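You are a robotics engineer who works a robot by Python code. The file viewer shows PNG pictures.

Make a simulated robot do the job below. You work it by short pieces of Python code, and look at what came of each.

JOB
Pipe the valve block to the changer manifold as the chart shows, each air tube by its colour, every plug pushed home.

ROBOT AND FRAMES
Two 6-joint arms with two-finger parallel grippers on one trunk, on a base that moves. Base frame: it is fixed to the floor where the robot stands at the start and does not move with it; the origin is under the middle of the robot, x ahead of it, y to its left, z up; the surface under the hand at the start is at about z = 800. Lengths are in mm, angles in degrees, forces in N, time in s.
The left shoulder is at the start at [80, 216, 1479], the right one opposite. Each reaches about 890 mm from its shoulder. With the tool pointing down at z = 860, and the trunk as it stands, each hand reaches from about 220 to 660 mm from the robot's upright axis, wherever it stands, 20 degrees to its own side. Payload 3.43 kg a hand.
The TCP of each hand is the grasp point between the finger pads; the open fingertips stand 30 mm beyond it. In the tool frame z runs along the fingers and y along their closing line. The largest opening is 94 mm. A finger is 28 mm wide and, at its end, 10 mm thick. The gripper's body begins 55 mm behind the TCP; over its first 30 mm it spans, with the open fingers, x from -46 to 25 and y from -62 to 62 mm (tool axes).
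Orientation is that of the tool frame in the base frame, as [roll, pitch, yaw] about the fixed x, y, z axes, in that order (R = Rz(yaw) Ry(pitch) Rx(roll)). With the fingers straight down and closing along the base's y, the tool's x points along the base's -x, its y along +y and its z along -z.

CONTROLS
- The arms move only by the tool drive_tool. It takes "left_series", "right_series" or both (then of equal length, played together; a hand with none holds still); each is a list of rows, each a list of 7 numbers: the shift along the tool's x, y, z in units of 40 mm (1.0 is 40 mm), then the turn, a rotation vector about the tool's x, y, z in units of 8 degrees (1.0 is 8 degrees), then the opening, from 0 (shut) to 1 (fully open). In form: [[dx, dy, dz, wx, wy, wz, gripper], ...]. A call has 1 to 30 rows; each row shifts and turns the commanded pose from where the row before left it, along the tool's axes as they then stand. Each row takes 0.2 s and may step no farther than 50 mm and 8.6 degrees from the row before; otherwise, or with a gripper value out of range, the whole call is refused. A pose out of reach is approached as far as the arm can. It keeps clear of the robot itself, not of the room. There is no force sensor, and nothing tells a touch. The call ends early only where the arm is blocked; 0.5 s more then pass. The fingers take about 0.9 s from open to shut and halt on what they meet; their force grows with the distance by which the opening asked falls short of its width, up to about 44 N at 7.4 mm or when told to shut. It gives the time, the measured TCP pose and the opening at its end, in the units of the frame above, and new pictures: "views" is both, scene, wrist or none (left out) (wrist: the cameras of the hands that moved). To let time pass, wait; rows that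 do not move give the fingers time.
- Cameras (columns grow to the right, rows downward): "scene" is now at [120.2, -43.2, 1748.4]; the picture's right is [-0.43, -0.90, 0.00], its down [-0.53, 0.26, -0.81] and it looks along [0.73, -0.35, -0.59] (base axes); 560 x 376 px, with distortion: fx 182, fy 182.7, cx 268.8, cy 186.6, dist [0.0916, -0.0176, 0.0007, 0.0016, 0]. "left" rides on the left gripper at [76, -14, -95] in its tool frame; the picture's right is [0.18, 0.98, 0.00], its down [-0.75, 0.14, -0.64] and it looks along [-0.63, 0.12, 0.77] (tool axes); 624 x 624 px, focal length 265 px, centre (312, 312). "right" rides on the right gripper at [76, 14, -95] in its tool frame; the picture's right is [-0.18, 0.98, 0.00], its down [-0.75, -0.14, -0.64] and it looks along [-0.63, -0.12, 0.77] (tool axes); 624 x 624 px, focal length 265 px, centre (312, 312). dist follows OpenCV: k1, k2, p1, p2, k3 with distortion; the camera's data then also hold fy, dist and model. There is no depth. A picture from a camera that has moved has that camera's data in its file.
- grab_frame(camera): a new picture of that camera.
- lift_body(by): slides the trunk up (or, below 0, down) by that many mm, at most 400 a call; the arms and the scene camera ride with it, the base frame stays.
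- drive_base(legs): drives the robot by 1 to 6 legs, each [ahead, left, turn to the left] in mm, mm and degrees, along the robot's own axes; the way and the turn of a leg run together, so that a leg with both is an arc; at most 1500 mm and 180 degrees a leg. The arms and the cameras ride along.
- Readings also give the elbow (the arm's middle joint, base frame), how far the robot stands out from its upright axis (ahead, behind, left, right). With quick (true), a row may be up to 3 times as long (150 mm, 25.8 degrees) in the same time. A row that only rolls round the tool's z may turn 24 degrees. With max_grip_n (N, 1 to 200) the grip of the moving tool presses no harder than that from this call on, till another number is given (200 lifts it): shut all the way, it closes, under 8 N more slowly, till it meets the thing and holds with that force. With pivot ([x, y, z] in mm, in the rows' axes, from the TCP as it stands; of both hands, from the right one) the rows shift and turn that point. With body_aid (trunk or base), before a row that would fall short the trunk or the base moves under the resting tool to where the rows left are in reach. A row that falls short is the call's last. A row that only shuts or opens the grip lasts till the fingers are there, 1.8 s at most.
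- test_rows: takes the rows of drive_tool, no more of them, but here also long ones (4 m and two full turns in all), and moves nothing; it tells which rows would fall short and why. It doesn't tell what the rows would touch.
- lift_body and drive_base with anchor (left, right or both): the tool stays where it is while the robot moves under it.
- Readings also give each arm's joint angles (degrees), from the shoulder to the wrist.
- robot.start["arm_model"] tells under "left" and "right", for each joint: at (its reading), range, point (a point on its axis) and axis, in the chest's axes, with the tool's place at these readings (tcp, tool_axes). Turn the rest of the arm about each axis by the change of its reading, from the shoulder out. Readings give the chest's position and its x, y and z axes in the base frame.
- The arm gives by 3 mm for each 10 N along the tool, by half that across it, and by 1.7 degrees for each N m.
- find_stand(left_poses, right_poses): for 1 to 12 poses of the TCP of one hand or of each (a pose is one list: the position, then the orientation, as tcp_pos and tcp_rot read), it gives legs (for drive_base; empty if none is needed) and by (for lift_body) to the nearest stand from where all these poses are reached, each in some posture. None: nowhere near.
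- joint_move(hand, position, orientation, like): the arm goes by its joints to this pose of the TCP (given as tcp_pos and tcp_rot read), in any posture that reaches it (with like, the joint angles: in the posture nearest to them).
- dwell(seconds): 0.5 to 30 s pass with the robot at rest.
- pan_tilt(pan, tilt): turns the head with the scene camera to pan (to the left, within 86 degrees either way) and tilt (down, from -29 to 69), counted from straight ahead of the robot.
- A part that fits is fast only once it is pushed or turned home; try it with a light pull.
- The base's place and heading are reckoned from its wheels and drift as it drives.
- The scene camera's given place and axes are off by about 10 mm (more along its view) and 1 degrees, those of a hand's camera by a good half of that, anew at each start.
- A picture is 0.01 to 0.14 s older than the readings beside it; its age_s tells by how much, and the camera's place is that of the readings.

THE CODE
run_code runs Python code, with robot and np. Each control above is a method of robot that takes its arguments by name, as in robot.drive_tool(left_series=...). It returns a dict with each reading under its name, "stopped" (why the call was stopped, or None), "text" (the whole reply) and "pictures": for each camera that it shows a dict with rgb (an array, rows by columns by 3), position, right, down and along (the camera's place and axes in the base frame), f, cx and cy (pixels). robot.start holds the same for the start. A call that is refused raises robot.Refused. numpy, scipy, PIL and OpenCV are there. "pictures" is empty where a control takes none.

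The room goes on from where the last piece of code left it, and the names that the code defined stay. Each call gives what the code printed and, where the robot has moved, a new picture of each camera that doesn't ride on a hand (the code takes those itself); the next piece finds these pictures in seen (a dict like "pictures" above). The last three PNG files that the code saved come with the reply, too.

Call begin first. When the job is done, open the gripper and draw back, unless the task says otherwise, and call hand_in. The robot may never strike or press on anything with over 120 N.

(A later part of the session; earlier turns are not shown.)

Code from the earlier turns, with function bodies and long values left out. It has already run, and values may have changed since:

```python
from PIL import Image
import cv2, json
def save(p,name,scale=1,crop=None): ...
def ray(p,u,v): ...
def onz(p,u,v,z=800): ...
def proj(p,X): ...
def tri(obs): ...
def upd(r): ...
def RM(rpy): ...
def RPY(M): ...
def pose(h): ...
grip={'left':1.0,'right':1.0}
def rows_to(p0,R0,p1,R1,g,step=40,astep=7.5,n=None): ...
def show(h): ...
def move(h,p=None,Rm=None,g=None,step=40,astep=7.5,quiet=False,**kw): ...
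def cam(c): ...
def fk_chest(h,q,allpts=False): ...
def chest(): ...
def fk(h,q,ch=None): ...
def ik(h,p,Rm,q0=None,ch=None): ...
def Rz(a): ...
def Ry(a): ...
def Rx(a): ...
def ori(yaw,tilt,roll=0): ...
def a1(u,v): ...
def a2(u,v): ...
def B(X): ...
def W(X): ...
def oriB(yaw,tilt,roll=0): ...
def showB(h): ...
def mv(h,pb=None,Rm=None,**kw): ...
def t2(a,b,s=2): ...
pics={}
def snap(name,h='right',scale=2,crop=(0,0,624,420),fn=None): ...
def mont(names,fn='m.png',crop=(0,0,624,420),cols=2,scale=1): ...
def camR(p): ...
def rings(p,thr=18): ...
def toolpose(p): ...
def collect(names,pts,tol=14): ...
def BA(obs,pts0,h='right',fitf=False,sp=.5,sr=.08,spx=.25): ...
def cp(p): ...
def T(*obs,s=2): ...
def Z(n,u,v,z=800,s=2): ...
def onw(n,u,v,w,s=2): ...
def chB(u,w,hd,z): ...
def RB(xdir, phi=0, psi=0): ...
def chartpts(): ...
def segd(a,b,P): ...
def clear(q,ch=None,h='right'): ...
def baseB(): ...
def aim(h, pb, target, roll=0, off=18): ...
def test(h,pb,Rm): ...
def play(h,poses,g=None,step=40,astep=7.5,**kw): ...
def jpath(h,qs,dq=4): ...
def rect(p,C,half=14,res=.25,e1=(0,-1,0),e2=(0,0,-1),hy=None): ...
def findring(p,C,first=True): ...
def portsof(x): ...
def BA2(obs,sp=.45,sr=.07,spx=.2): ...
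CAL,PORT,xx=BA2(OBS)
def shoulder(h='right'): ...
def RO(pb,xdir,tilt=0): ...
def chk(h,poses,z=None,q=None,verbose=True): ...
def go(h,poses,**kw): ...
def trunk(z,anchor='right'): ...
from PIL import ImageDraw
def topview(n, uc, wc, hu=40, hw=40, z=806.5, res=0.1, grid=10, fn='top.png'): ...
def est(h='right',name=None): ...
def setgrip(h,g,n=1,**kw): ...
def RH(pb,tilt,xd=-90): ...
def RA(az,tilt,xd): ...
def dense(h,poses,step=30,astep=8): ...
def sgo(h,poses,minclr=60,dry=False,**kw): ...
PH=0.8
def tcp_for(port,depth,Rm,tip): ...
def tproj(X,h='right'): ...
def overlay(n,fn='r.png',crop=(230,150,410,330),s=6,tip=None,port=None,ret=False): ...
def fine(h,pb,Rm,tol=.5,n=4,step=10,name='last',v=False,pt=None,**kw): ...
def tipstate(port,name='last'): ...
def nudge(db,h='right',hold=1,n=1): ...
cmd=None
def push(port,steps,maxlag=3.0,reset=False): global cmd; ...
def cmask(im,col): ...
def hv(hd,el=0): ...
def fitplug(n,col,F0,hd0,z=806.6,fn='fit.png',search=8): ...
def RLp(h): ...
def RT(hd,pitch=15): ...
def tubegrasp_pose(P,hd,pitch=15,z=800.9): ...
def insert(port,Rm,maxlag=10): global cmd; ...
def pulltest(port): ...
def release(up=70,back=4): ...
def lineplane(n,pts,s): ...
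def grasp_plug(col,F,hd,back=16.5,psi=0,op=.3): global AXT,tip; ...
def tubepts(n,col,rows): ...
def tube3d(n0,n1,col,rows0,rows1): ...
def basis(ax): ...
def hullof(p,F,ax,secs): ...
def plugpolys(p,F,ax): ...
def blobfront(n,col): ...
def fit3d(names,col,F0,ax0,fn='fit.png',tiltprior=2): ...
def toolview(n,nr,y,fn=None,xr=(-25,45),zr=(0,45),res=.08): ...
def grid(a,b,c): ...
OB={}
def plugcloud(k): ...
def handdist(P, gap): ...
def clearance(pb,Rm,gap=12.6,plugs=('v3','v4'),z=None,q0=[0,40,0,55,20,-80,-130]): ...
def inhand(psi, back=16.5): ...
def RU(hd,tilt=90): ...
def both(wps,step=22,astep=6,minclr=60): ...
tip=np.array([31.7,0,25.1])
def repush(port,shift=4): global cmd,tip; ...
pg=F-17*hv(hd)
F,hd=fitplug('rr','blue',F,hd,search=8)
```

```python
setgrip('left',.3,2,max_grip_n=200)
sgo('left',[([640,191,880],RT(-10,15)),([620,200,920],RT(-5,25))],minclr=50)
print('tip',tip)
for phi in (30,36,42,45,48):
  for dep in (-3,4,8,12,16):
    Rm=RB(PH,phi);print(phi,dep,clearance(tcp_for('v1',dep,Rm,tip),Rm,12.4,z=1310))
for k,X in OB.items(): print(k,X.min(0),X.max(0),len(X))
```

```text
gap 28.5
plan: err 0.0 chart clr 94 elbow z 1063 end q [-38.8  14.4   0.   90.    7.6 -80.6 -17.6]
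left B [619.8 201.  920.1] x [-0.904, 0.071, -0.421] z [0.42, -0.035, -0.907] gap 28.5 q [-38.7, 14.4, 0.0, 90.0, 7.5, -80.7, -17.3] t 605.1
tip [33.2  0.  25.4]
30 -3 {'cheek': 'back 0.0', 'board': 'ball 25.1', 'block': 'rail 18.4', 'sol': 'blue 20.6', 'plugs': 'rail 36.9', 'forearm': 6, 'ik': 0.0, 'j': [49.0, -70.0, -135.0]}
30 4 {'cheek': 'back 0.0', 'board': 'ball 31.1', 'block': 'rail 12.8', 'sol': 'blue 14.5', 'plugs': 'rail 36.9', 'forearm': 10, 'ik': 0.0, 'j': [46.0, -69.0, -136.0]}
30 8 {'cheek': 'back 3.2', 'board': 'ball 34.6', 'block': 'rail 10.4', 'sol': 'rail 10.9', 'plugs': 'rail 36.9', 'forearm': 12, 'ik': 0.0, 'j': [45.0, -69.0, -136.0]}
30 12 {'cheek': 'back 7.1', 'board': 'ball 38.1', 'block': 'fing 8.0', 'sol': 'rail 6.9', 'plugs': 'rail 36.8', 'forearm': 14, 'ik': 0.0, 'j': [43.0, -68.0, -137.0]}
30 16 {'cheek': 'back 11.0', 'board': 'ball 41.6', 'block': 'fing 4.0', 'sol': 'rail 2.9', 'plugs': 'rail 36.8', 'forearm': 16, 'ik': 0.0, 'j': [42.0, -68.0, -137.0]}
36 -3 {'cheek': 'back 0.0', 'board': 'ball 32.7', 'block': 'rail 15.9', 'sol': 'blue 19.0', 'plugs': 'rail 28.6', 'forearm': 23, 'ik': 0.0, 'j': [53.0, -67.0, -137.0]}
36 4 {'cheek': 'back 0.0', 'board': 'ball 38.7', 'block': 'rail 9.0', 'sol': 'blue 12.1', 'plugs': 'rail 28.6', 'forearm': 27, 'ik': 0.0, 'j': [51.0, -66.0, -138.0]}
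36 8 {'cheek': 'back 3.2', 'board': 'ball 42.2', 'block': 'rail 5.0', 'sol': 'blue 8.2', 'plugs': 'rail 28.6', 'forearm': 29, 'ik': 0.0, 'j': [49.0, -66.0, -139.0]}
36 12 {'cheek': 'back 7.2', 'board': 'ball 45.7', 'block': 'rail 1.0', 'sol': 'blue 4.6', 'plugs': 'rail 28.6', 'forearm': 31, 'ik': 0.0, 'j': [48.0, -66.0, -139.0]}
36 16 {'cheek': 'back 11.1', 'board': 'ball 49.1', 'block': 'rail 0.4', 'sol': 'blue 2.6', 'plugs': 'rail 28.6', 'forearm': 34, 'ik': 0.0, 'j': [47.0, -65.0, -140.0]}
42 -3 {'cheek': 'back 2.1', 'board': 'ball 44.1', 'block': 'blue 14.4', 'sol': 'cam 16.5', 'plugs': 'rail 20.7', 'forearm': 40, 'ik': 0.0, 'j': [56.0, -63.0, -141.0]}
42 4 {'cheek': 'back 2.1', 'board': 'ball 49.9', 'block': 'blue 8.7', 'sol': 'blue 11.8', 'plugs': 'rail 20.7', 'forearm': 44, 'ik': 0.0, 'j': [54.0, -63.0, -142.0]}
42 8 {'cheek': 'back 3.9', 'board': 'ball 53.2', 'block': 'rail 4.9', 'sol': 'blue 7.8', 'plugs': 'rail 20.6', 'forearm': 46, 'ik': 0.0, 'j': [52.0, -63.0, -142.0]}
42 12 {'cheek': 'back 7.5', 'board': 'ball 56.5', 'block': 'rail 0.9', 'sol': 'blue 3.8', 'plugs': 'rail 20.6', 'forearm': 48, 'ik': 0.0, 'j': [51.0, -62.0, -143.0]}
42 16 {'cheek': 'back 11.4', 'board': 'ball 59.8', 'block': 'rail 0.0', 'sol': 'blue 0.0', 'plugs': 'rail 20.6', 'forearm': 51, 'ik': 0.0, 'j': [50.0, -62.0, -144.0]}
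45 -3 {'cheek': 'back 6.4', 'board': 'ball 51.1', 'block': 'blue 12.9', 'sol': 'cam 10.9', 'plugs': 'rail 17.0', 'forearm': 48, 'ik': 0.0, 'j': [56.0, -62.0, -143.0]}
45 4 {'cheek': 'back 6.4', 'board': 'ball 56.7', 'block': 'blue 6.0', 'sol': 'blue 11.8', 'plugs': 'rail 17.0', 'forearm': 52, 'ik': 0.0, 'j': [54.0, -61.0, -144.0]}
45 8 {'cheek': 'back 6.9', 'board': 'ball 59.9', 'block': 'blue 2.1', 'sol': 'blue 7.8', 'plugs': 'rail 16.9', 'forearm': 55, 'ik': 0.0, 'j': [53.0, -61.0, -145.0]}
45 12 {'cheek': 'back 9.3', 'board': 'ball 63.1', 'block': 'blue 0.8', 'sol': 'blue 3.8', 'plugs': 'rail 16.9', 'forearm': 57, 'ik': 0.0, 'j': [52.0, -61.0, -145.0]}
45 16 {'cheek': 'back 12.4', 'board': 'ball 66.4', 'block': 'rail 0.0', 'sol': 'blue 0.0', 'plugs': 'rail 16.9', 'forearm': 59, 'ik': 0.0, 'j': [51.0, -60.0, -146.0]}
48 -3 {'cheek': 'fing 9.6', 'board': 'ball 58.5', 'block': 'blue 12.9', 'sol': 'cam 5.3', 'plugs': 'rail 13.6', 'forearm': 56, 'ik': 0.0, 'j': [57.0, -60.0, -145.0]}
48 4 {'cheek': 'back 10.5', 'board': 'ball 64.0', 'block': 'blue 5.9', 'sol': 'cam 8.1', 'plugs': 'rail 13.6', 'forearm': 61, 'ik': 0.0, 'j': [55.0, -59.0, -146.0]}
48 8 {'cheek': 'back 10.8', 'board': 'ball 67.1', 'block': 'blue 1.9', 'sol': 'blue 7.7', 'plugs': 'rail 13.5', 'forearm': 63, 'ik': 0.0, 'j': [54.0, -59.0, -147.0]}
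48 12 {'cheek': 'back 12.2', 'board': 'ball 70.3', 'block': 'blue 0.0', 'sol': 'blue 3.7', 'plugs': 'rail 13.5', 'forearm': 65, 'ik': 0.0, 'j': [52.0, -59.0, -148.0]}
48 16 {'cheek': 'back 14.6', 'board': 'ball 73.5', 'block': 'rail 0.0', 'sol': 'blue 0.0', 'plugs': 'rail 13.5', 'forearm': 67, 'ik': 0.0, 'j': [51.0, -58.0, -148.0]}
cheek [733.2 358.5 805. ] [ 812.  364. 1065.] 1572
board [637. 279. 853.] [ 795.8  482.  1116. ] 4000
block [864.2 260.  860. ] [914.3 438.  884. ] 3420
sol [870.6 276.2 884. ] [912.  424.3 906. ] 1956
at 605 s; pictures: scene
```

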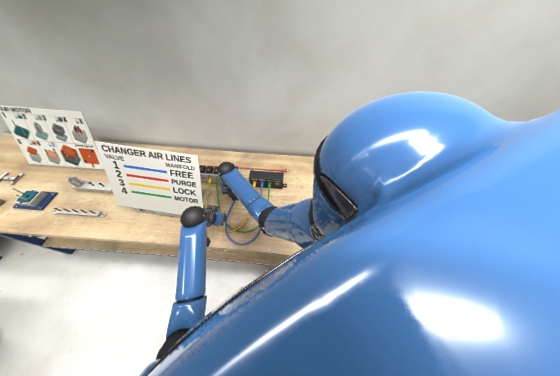

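```python
sgo('left',[([590,190,950],RT(0,45))],minclr=50)
sgo('right',[([788,184,870],RB(9)),([795,190,910],RB(4,15))],minclr=50,step=10)
trunk(1320,'both')
Rm=RB(PH,45);zt=B(Rm[:,2]);P1=tcp_for('v1',-3.5,Rm,tip);print(P1,zt)
for d in (160,120,90,60,40,20,10,0):
    print(d,P1-d*zt,clearance(P1-d*zt,Rm,12.4))
```

```text
plan: err 0.0 chart clr 136 elbow z 1042 end q [-38.4   0.    0.  106.1  10.6 -62.3 -14.5]
left B [590.3 189.6 950. ] x [-0.705, 0.004, -0.71] z [0.71, -0.0, -0.705] gap 28.5 q [-38.5, 0.0, 0.0, 105.9, 10.6, -61.9, -14.7] t 606.0
plan: err 0.0 chart clr 98 elbow z 1071 end q [  12.2   18.     0.    85.3   12.2  -94.3 -142.6]
right B [794.5 189.6 910.6] x [0.998, 0.066, 0.003] z [-0.014, 0.257, -0.966] gap 12.4 q [12.1, 17.6, 0.0, 86.0, 12.0, -94.4, -142.4] t 608.2
chest [169.4, -168.4, 1320.7]
right B [795.2 190.7 910. ] x [0.998, 0.066, 0.003] z [-0.014, 0.257, -0.966] gap 12.4 q [12.1, 21.0, 0.0, 96.6, 12.5, -108.2, -139.4] t 610.0
left B [590.8 189.1 950.2] x [-0.706, 0.004, -0.708] z [0.708, -0.0, -0.706] gap 28.5 q [-38.6, 4.0, 0.0, 117.3, 9.5, -77.1, -11.8] t 610.0
[826.1 390.9 867.8] [-0.   0.7 -0.7]
160 [827.7 277.7 980.9] {'cheek': 'tip 57.2', 'board': 'blue 41.5', 'block': 'tip 68.7', 'sol': 'tip 54.5', 'plugs': 'tip 91.8', 'forearm': 111, 'ik': 0.0, 'j': [93.0, -88.0, -136.0]}
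120 [827.3 306.  952.6] {'cheek': 'tip 32.3', 'board': 'blue 41.7', 'block': 'tip 43.5', 'sol': 'tip 34.8', 'plugs': 'tip 64.8', 'forearm': 85, 'ik': 0.0, 'j': [86.0, -82.0, -137.0]}
90 [827.  327.2 931.4] {'cheek': 'tip 20.8', 'board': 'back 46.6', 'block': 'tip 28.6', 'sol': 'tip 30.6', 'plugs': 'tip 43.0', 'forearm': 70, 'ik': 0.0, 'j': [79.0, -77.0, -138.0]}
60 [826.7 348.4 910.2] {'cheek': 'tip 13.5', 'board': 'back 52.4', 'block': 'tip 24.5', 'sol': 'rail 24.2', 'plugs': 'tip 33.6', 'forearm': 59, 'ik': 0.0, 'j': [72.0, -72.0, -140.0]}
40 [826.5 362.6 896.1] {'cheek': 'tip 12.1', 'board': 'ball 53.3', 'block': 'rail 21.7', 'sol': 'blue 21.8', 'plugs': 'fing 28.2', 'forearm': 54, 'ik': 0.0, 'j': [67.0, -68.0, -141.0]}
20 [826.3 376.7 881.9] {'cheek': 'fing 10.3', 'board': 'ball 50.7', 'block': 'rail 16.4', 'sol': 'blue 19.4', 'plugs': 'fing 27.6', 'forearm': 51, 'ik': 0.0, 'j': [61.0, -64.0, -142.0]}
10 [826.2 383.8 874.9] {'cheek': 'fing 9.6', 'board': 'ball 50.4', 'block': 'blue 15.5', 'sol': 'cam 17.8', 'plugs': 'rail 26.8', 'forearm': 49, 'ik': 0.0, 'j': [58.0, -62.0, -143.0]}
0 [826.1 390.9 867.8] {'cheek': 'back 6.4', 'board': 'ball 50.7', 'block': 'blue 13.4', 'sol': 'cam 10.8', 'plugs': 'rail 17.0', 'forearm': 47, 'ik': 0.0, 'j': [55.0, -60.0, -144.0]}
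at 610 s; pictures: scene
```

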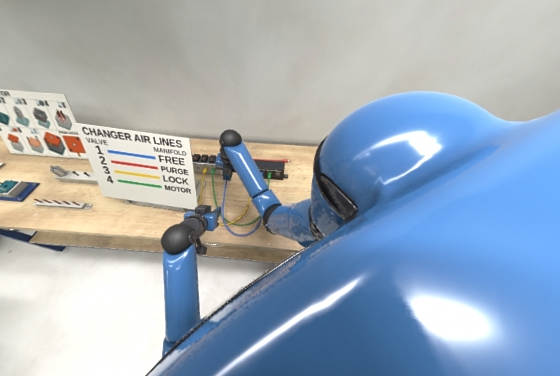

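```python
sgo('right',[([815,230,960],RB(PH,35)),(P1-150*zt,Rm),(P1-100*zt,Rm)],minclr=35,step=12)
est('right','last');snap('a','right',2,(0,0,624,420))
pL=[600,130,960];sgo('left',[(pL,aim('left',pL,[830,370,890]))],minclr=50)
snap('l','left',2,(100,0,560,420))
```

```text
plan: err 0.0 chart clr 86 elbow z 997 end q [  11.1   27.3    0.    81.6   33.7  -78.5 -137.9]
right B [826.  319.8 939. ] x [1.0, 0.021, 0.002] z [-0.014, 0.709, -0.705] gap 12.4 q [11.3, 27.1, 0.0, 82.0, 34.1, -78.8, -138.3] t 613.5
plan: err 0.0 chart clr 175 elbow z 959 end q [-70.1   6.9   0.  102.1 -62.  -77.4  63.5]
!! left hand out of reach, approached as far as the arm can: row 6 (row 6: the arm would meet the robot's body; short by 7.0 mm and 7.0 degrees)
left B [597.4 152.7 956.2] x [-0.461, -0.216, -0.861] z [0.739, 0.444, -0.507] gap 28.5 q [-59.5, 1.1, 0.0, 114.2, -35.9, -67.0, 35.0] t 614.8
at 615 s; pictures: scene, a.png, l.png
```

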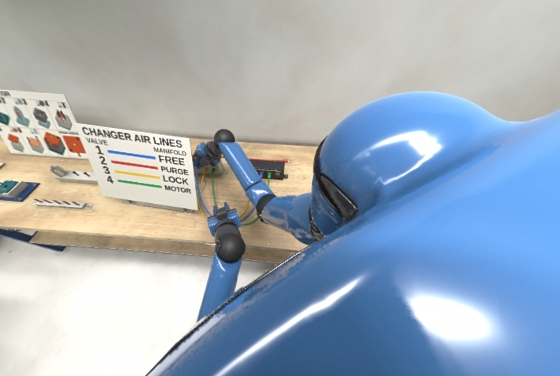

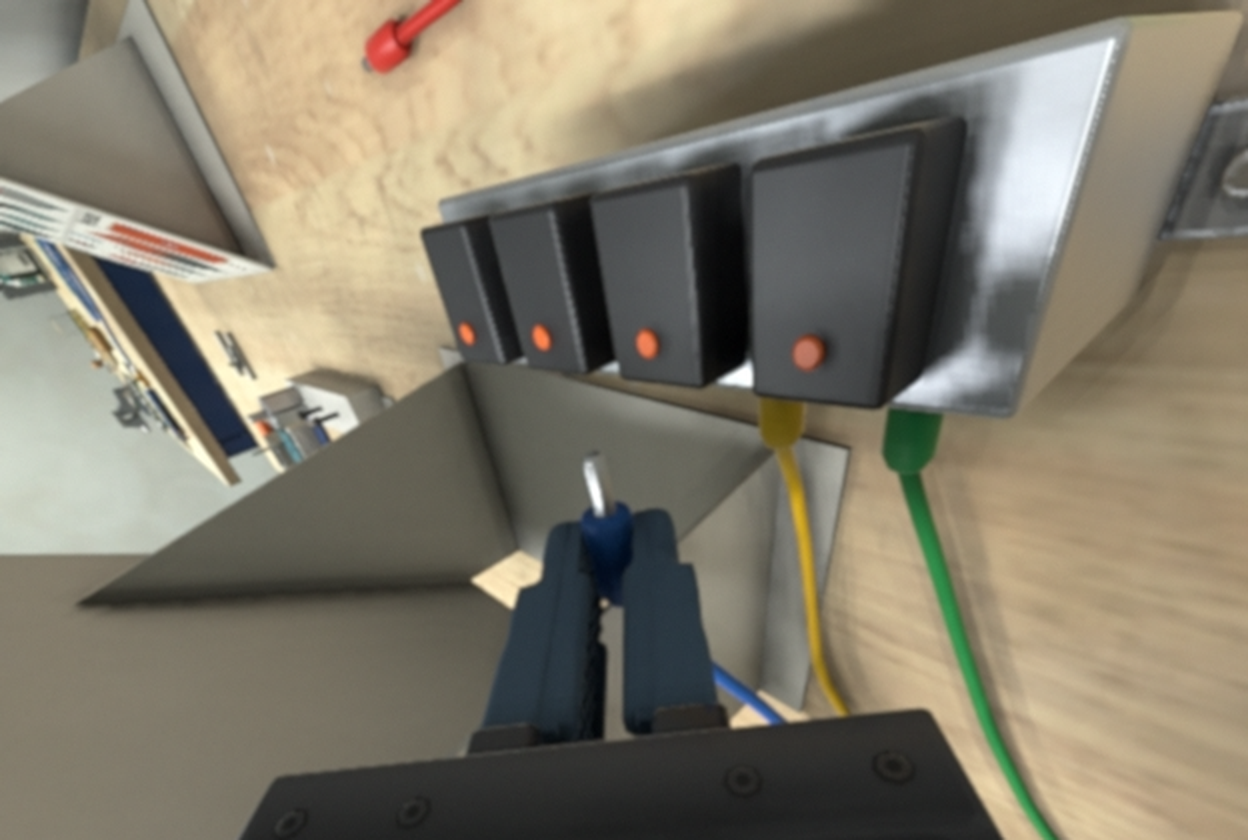

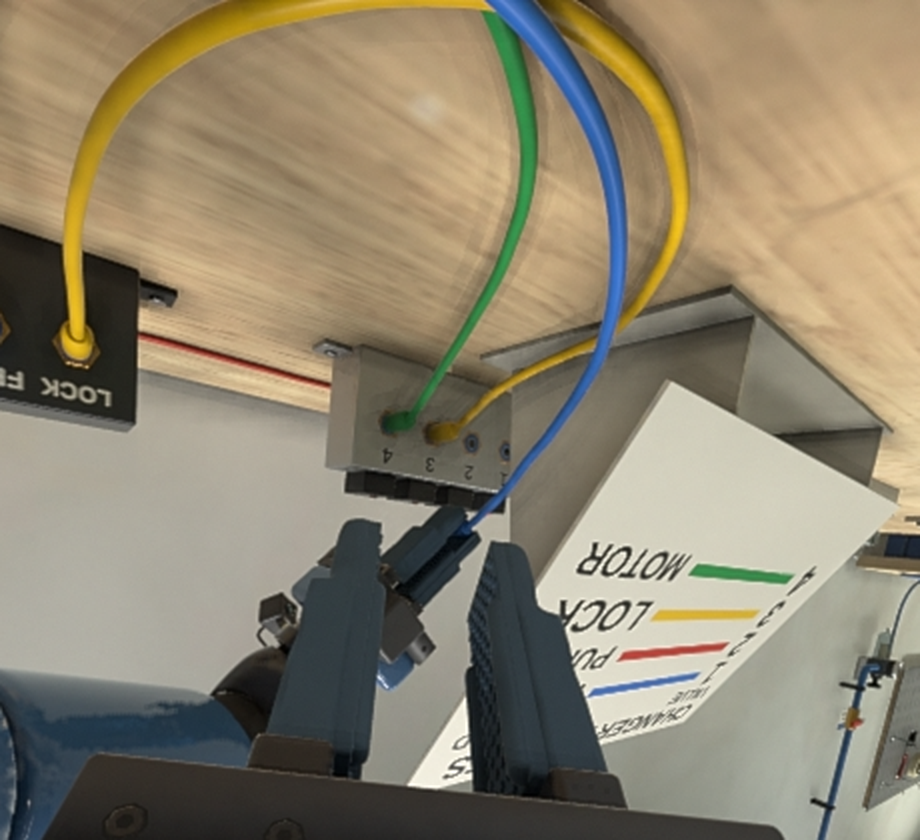

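```python
fine('right',P1-60*zt,Rm,n=2,tol=1,step=8,pt=tip)
fine('right',P1-25*zt,Rm,n=2,tol=1,step=6,pt=tip)
overlay('last',tip=tip,port='v1',s=3,crop=(130,80,480,360))
snap('l','left',4,(270,180,430,360));print(tipstate('v1'))
```

```text
fine [826.7 347.7 909.2] err [0.1 0.4 0.9] 0.47 gap 12.4
fine [826.  372.4 885.6] err [ 0.6  0.4 -0.2] 0.58 gap 12.4
(array([ -4.1, -18.1,  17.9]), array([ 0.6, -0. ]))
at 619 s; pictures: scene, r.png, l.png
```

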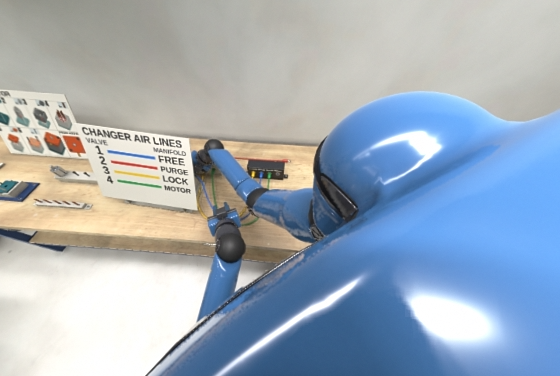

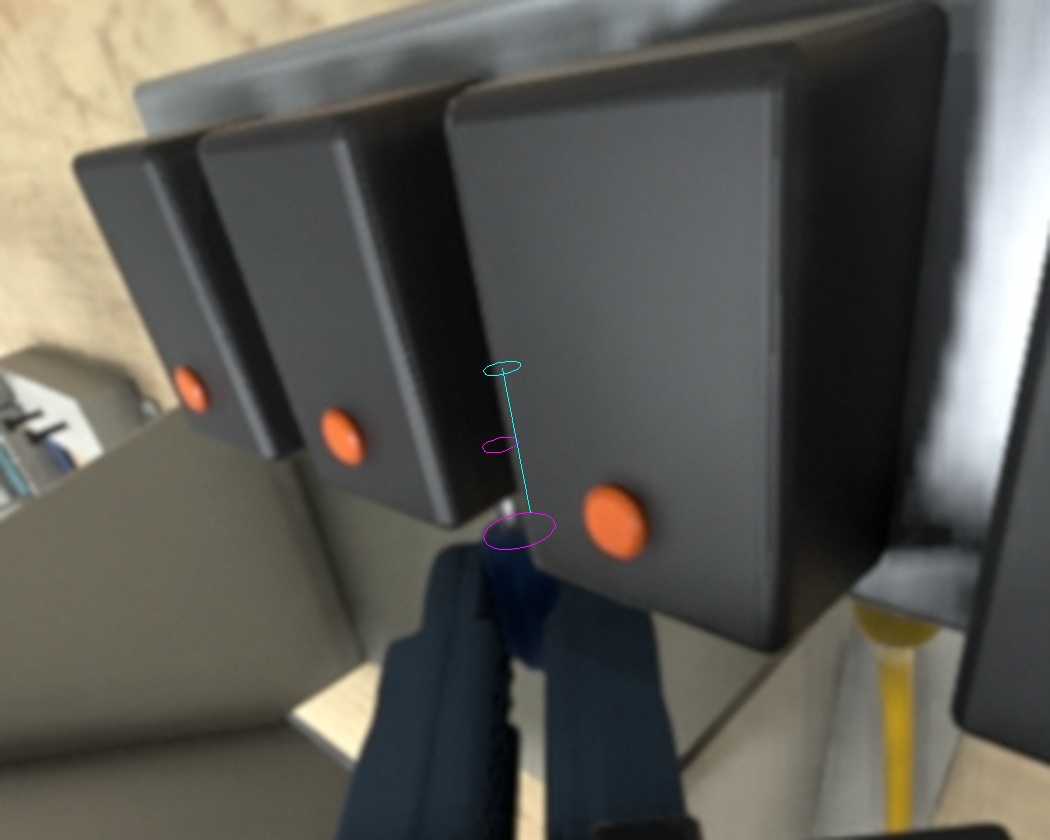

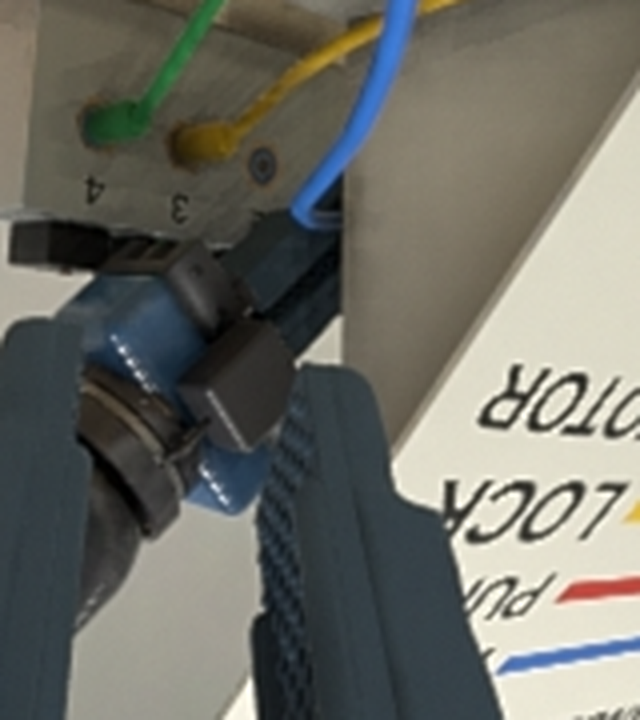

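```python
setgrip('left',1,3)
p=snap('l','left',7,(230,200,380,330));print(B(p['position']), B(cp('last')['position']))
def handcorners(t,Rt,a=15,b=15,f=0,k=25):
    c=CAL['right'][0];r=np.array([-.18,.98,0]);d=np.array([-.75,-.14,-.64]);al=np.array([-.63,-.12,.77])
    return [t+Rt@(c+i*a*r+j*b*d+m*al) for m in (f,-k) for i,j in((1,1),(1,-1),(-1,-1),(-1,1))]
t,Rt=toolpose(pics['last']);I=Image.open('l.png');d=ImageDraw.Draw(I);pp=cp('l')
for X in handcorners(t,Rt):
    uv=(proj(pp,X)-[230,200])*7;d.ellipse([uv[0]-3,uv[1]-3,uv[0]+3,uv[1]+3],outline=(255,0,255));print(B(X))
I.save('l.png')
```

```text
gap 94.2
[499.3  82.1 938.1] [912.3 289.4 946.3]
[898.7 273.4 944.1]
[920.9 284.6 927.6]
[925.8 305.4 948.5]
[903.6 294.2 965. ]
[914.8 258.  955.6]
[937.  269.2 939.1]
[941.9 290.  960. ]
[919.7 278.8 976.4]
at 621 s; pictures: scene, l.png
```

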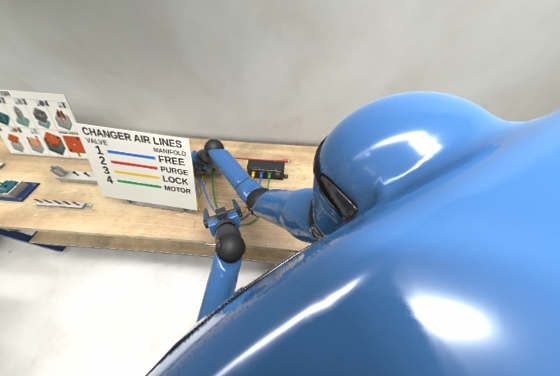

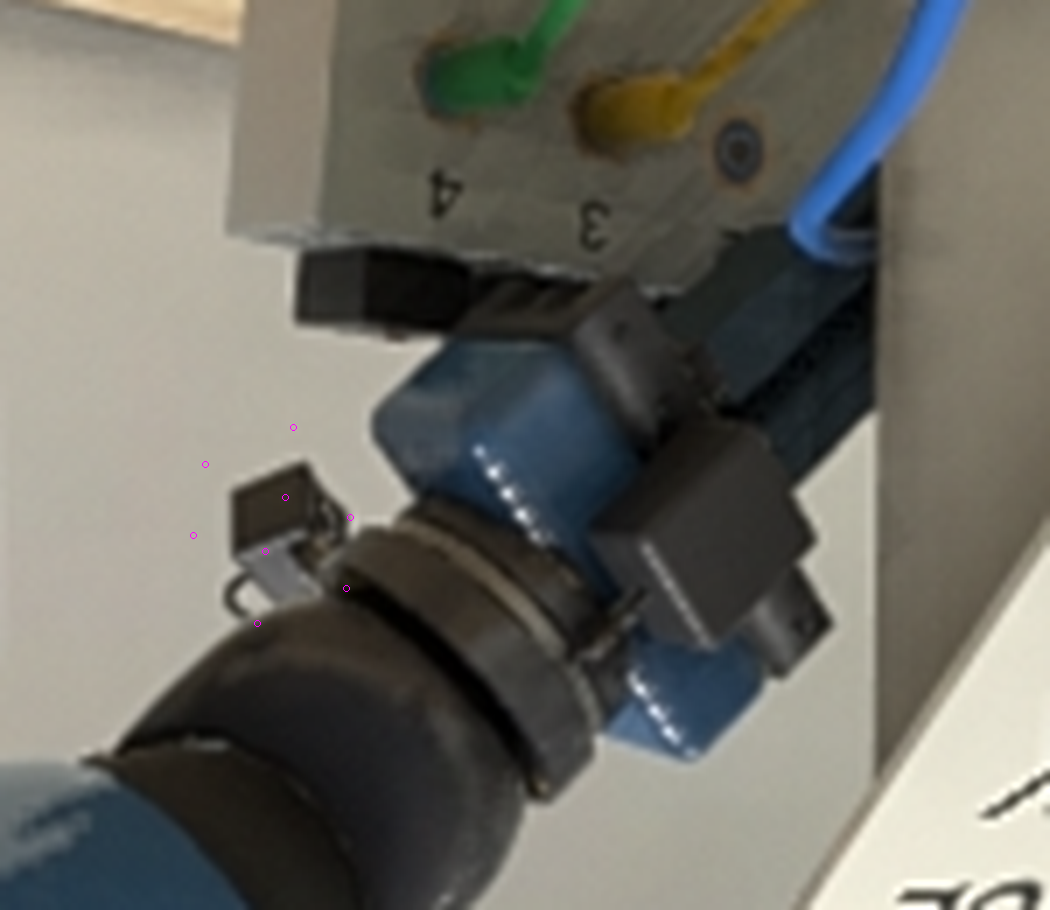

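```python
fine('right',P1-10*zt,Rm,n=1,tol=.8,step=5,pt=tip)
snap('l0','left',7,(230,200,380,330))
fine('right',tcp_for('v1',-3,Rm,tip),Rm,n=5,tol=.5,step=4,pt=tip)
snap('l','left',7,(230,200,380,330));print(tipstate('v1'))
overlay('last',tip=tip,port='v1',s=3,crop=(130,80,480,360))
```

```text
fine [826.5 384.2 875.1] err [-0.1 -0.8 -0.3] 0.55 gap 12.4
fine [827.2 391.2 868.4] err [-0.4 -0.7 -0.7] 0.53 gap 12.4
(array([-2.6,  0.7,  0.7]), array([ 0.6, -0.1]))
at 628 s; pictures: scene, l0.png, l.png, r.png
```

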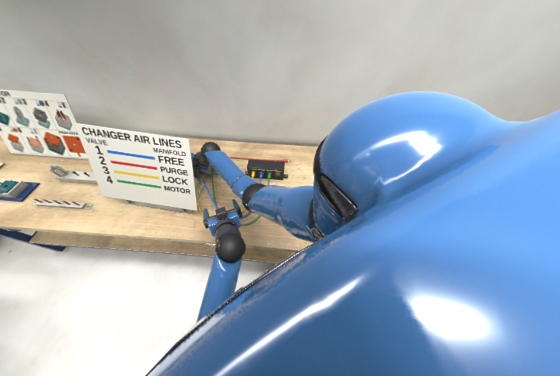

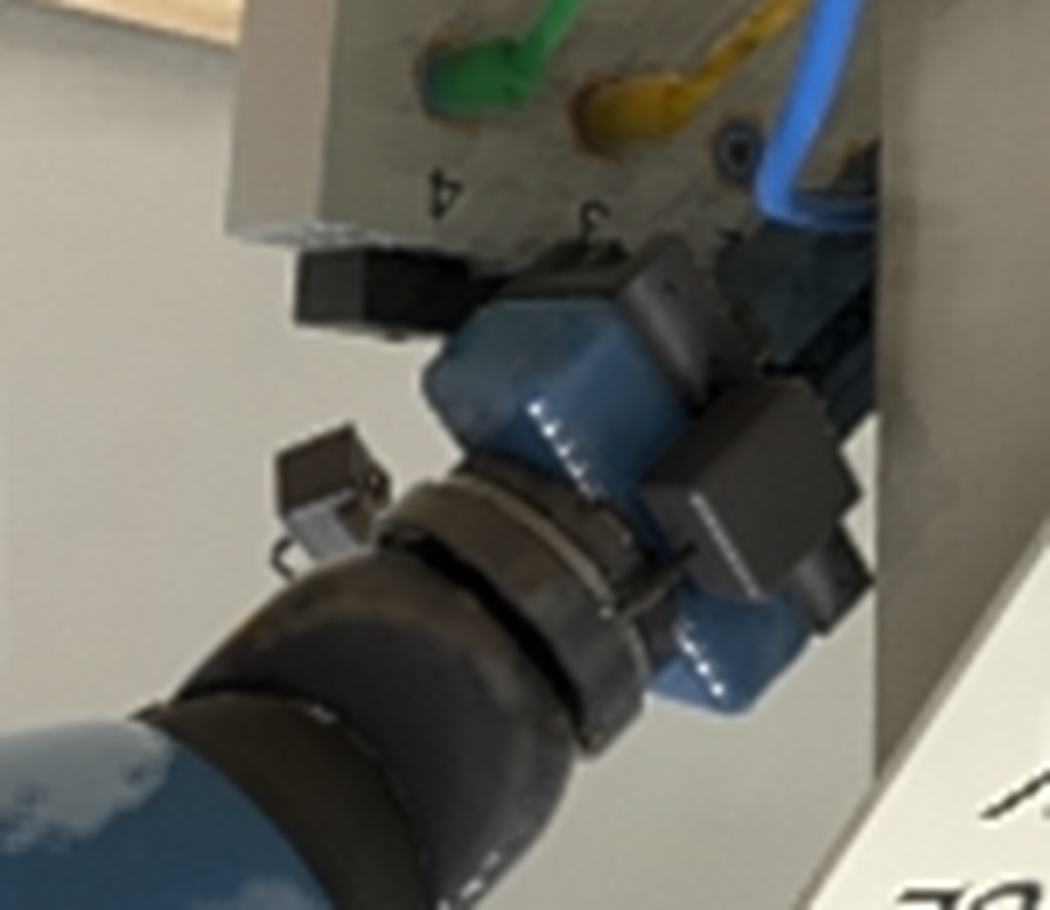

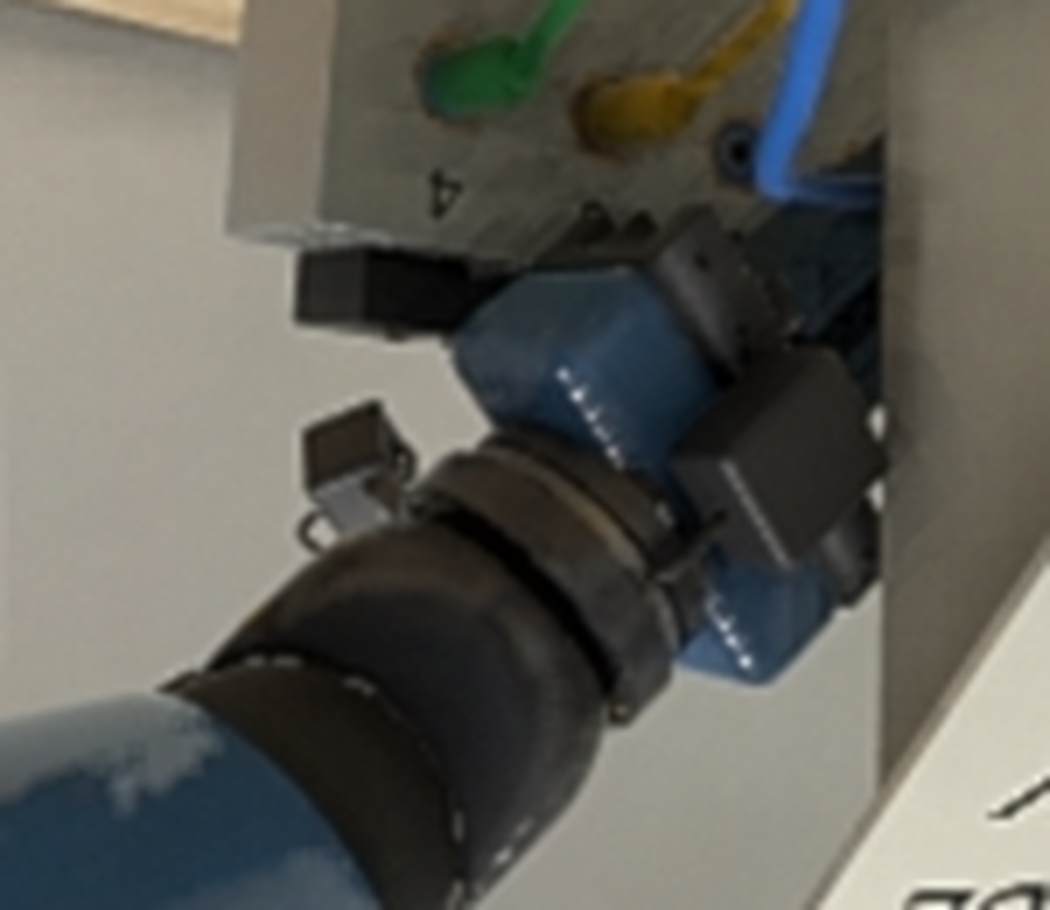

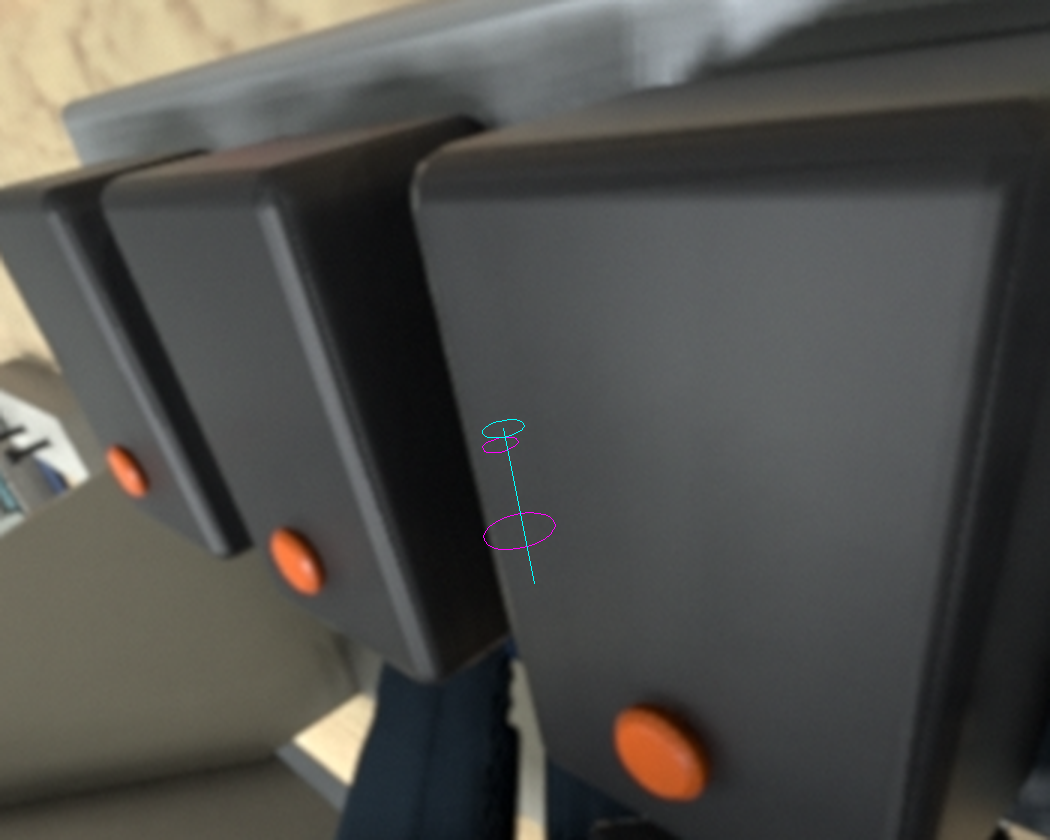

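```python
Rm=RB(PH,48.5)
fine('right',tcp_for('v1',-2.5,Rm,tip),Rm,n=4,tol=.5,step=4,pt=tip)
snap('l1','left',7,(230,200,380,330));print(tipstate('v1'))
def gray(n): return cv2.cvtColor(np.asarray(pics[n]['rgb']).astype(np.uint8),cv2.COLOR_RGB2GRAY).astype(np.float32)
def shift(a,b,box):
    A=gray(a)[box[1]:box[3],box[0]:box[2]];Bm=gray(b)[box[1]:box[3],box[0]:box[2]]
    wm=np.eye(2,3,dtype=np.float32);cc,wm=cv2.findTransformECC(A,Bm,wm,cv2.MOTION_TRANSLATION,(3,100,1e-5),None,1);return np.round(wm[:,2],2).tolist(),round(cc,3)
for n in('l','l1'): print(n,'chart',shift('l0',n,(430,250,510,330)),'manifold',shift('l0',n,(100,150,175,220)))
save(pics['l1'],'full.png',2,(0,0,624,420))
```

```text
fine [826.8 389.7 867. ] err [ 0.4  0.2 -0.1] 0.49 gap 12.4
(array([-2.9, -0.2,  0.1]), array([ 0.1, -0.4]))
l chart ([0.5600000023841858, 0.12999999523162842], 0.978) manifold ([0.05999999865889549, -0.0], 0.999)
l1 chart ([0.6000000238418579, 0.3400000035762787], 0.914) manifold ([-0.12999999523162842, 0.2199999988079071], 0.992)
at 630 s; pictures: scene, l1.png, full.png
```

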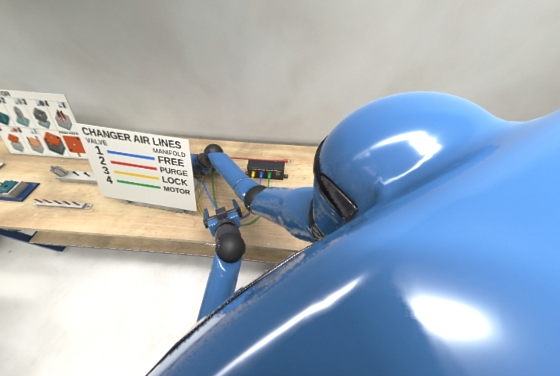

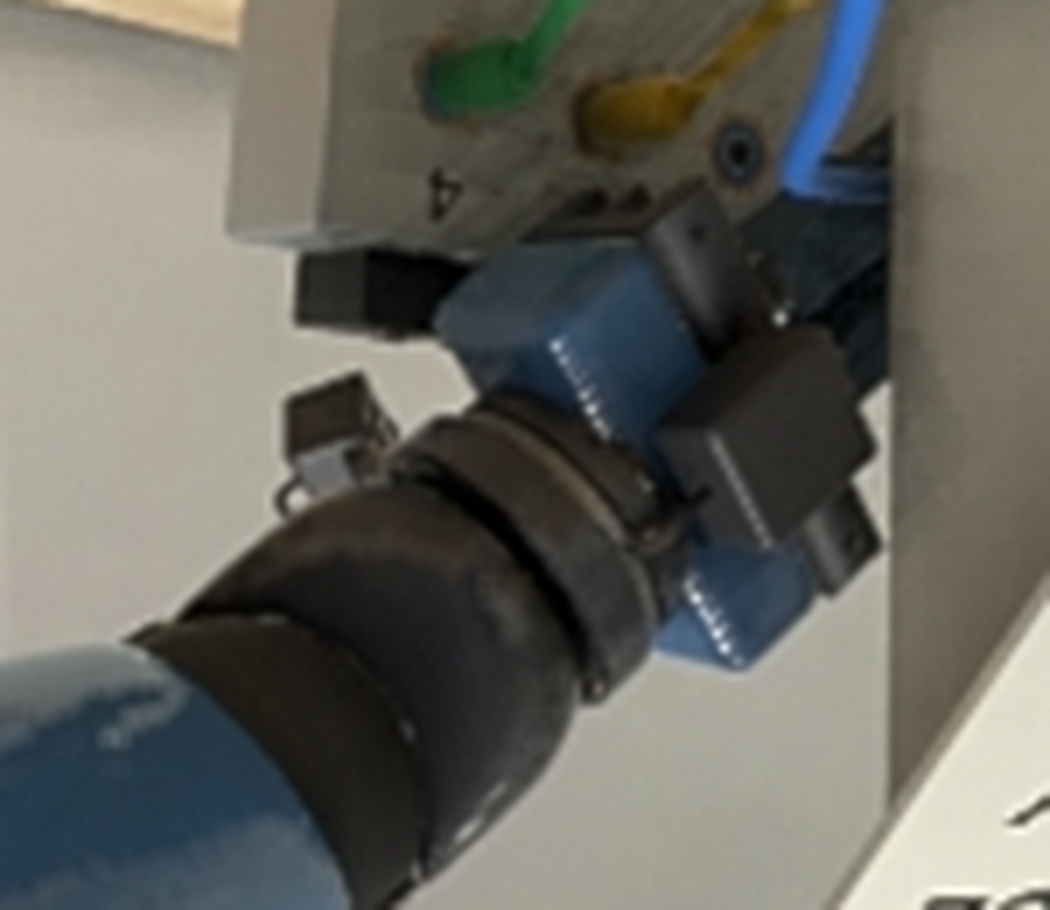

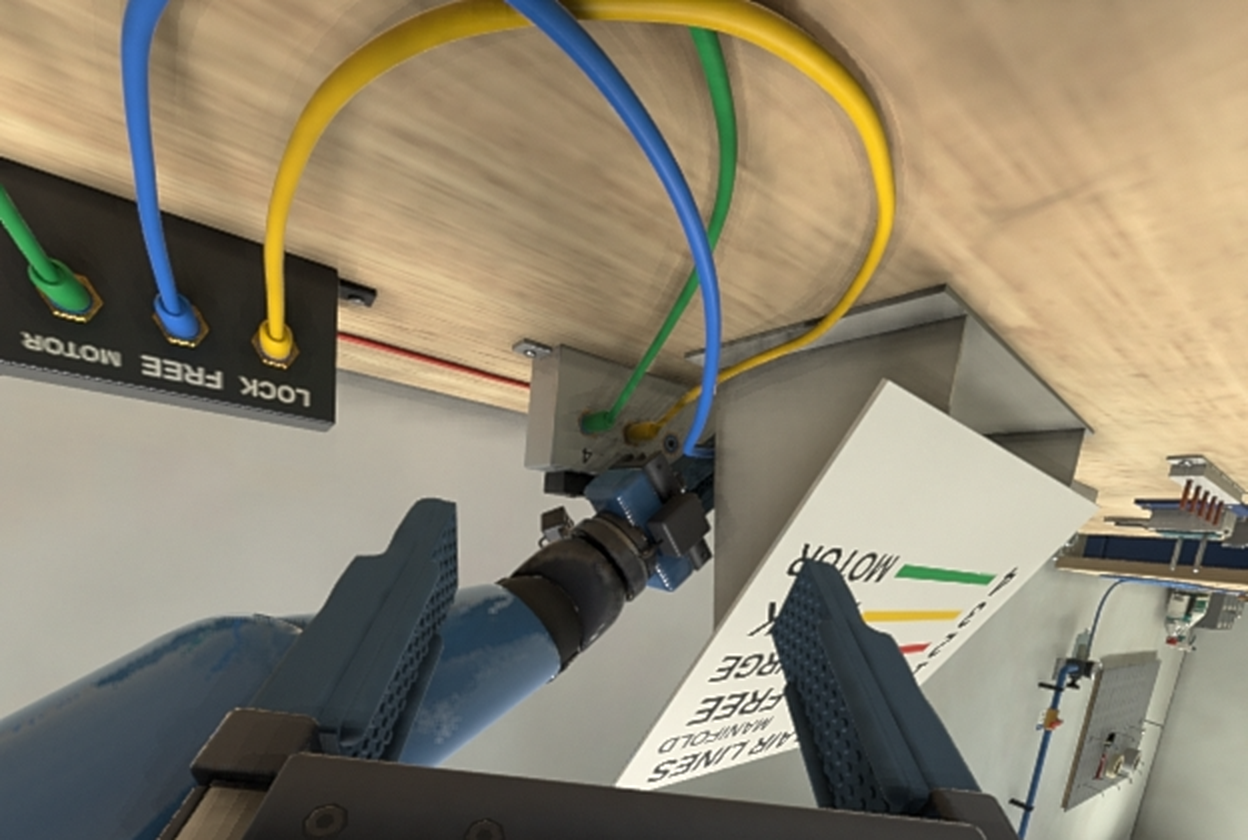

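```python
ok=push('v1',[2,2,2,2,1.5,1.5],maxlag=4.5,reset=True)
snap('l2','left',7,(230,200,380,330))
```

```text
cmd -0.9 tip [-1.4 -0.6 -0.6] ang [ 0.1 -0.4] lag 0.4 gap 12.4
cmd 1.1 tip [ 0.2 -0.9 -0.1] ang [ 0.1 -0.4] lag 0.9 gap 12.4
cmd 3.1 tip [ 2.5 -0.2 -0.2] ang [ 0.2 -0.3] lag 0.6 gap 12.4
cmd 5.1 tip [ 4.  -1.1  0.1] ang [ 0.1 -0.3] lag 1.0 gap 12.4
cmd 6.6 tip [ 4.3 -1.1  0.1] ang [ 0.1 -0.3] lag 2.3 gap 12.4
cmd 8.1 tip [ 5.7 -0.  -0. ] ang [ 0.1 -0.4] lag 2.3 gap 12.4
at 634 s; pictures: scene, l2.png
```

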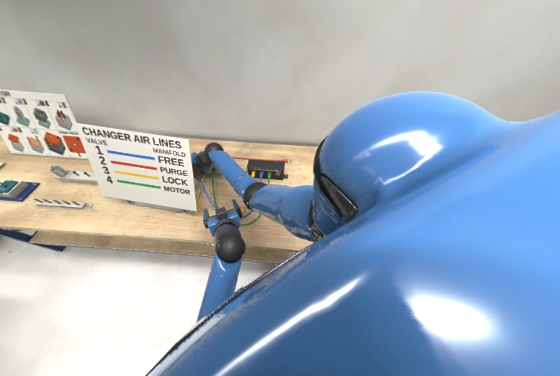

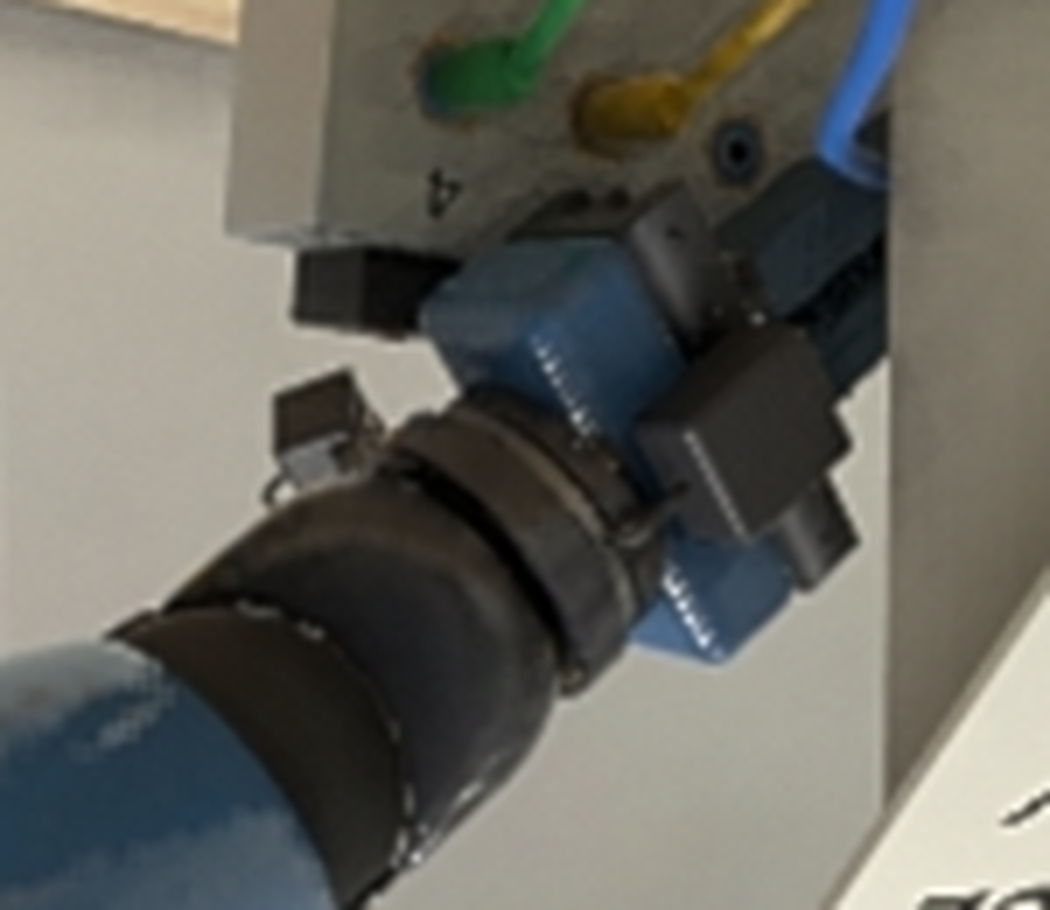

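```python
def rollplug(dphi,port,n=None):
    n=n or int(np.ceil(abs(dphi)/1.5))
    r=upd(robot.drive_tool(right_series=[[0,0,0,dphi/8/n,0,0,grip['right']]]*n+[[0,0,0,0,0,0,grip['right']]],pivot=[float(v) for v in tip],views='none'))
    bad=[l for l in r['text'].split('\n') if 'reach' in l or 'block' in l or 'short' in l]
    if bad: print(bad)
    x,a=tipstate(port);t,Rt=toolpose(pics['last']);z=B(Rt[:,2])
    print('phi %.1f'%np.degrees(np.arctan2(z[1],-z[2])),'tip',x,'ang',a,'lag %.1f'%(cmd-x[0]),clearance(B(t),Rt,12.4))
rollplug(-5.5,'v1')
push('v1',[1.5,1.5],maxlag=6)
snap('l2','left',7,(230,200,380,330))
```

```text
phi 42.8 tip [ 6.3  0.7 -0.4] ang [ 0.1 -0.3] lag 1.8 {'cheek': 'back 3.2', 'board': 'ball 54.1', 'block': 'blue 5.6', 'sol': 'blue 9.2', 'plugs': 'rail 19.0', 'forearm': 47, 'ik': 0.0, 'j': [50.0, -60.0, -144.0]}
cmd 9.6 tip [ 7.8  0.1 -0.6] ang [ 0.2 -0.1] lag 1.8 gap 12.4
cmd 11.1 tip [8.9 0.4 0.2] ang [-0.1 -0.1] lag 2.2 gap 12.4
at 636 s; pictures: scene, l2.png
```

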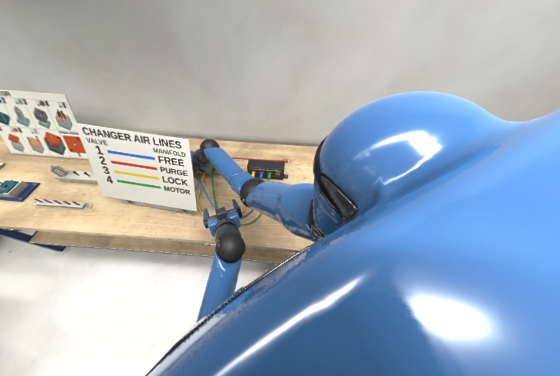

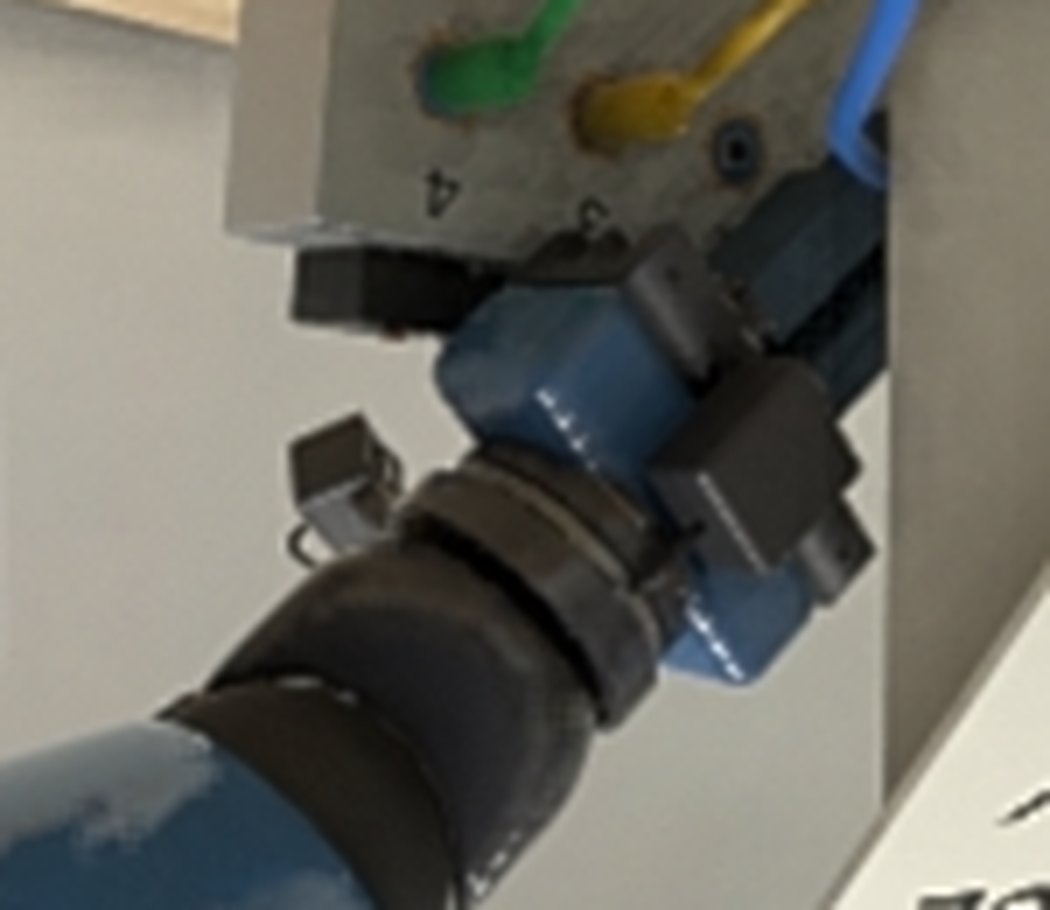

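```python
rollplug(-5,'v1')
push('v1',[1.5],maxlag=6)
snap('l3','left',7,(230,200,380,330))
rollplug(-6,'v1')
snap('l4','left',7,(230,200,380,330));save(pics['l4'],'full.png',2,(0,0,624,420))
```

```text
phi 38.4 tip [9.  0.5 0.8] ang [-0.3 -0. ] lag 2.0 {'cheek': 'back 3.9', 'board': 'ball 45.4', 'block': 'rail 4.6', 'sol': 'blue 7.6', 'plugs': 'rail 25.9', 'forearm': 35, 'ik': 0.0, 'j': [49.0, -63.0, -141.0]}
cmd 12.6 tip [9.  0.5 0.8] ang [-0.3 -0.1] lag 3.6 gap 12.4
phi 31.8 tip [10.5  0.5  0.2] ang [ 0.1 -0.6] lag 2.0 {'cheek': 'back 6.4', 'board': 'ball 40.0', 'block': 'rail 7.1', 'sol': 'blue 7.8', 'plugs': 'rail 34.6', 'forearm': 18, 'ik': 0.0, 'j': [43.0, -66.0, -138.0]}
at 639 s; pictures: scene, l3.png, l4.png, full.png
```

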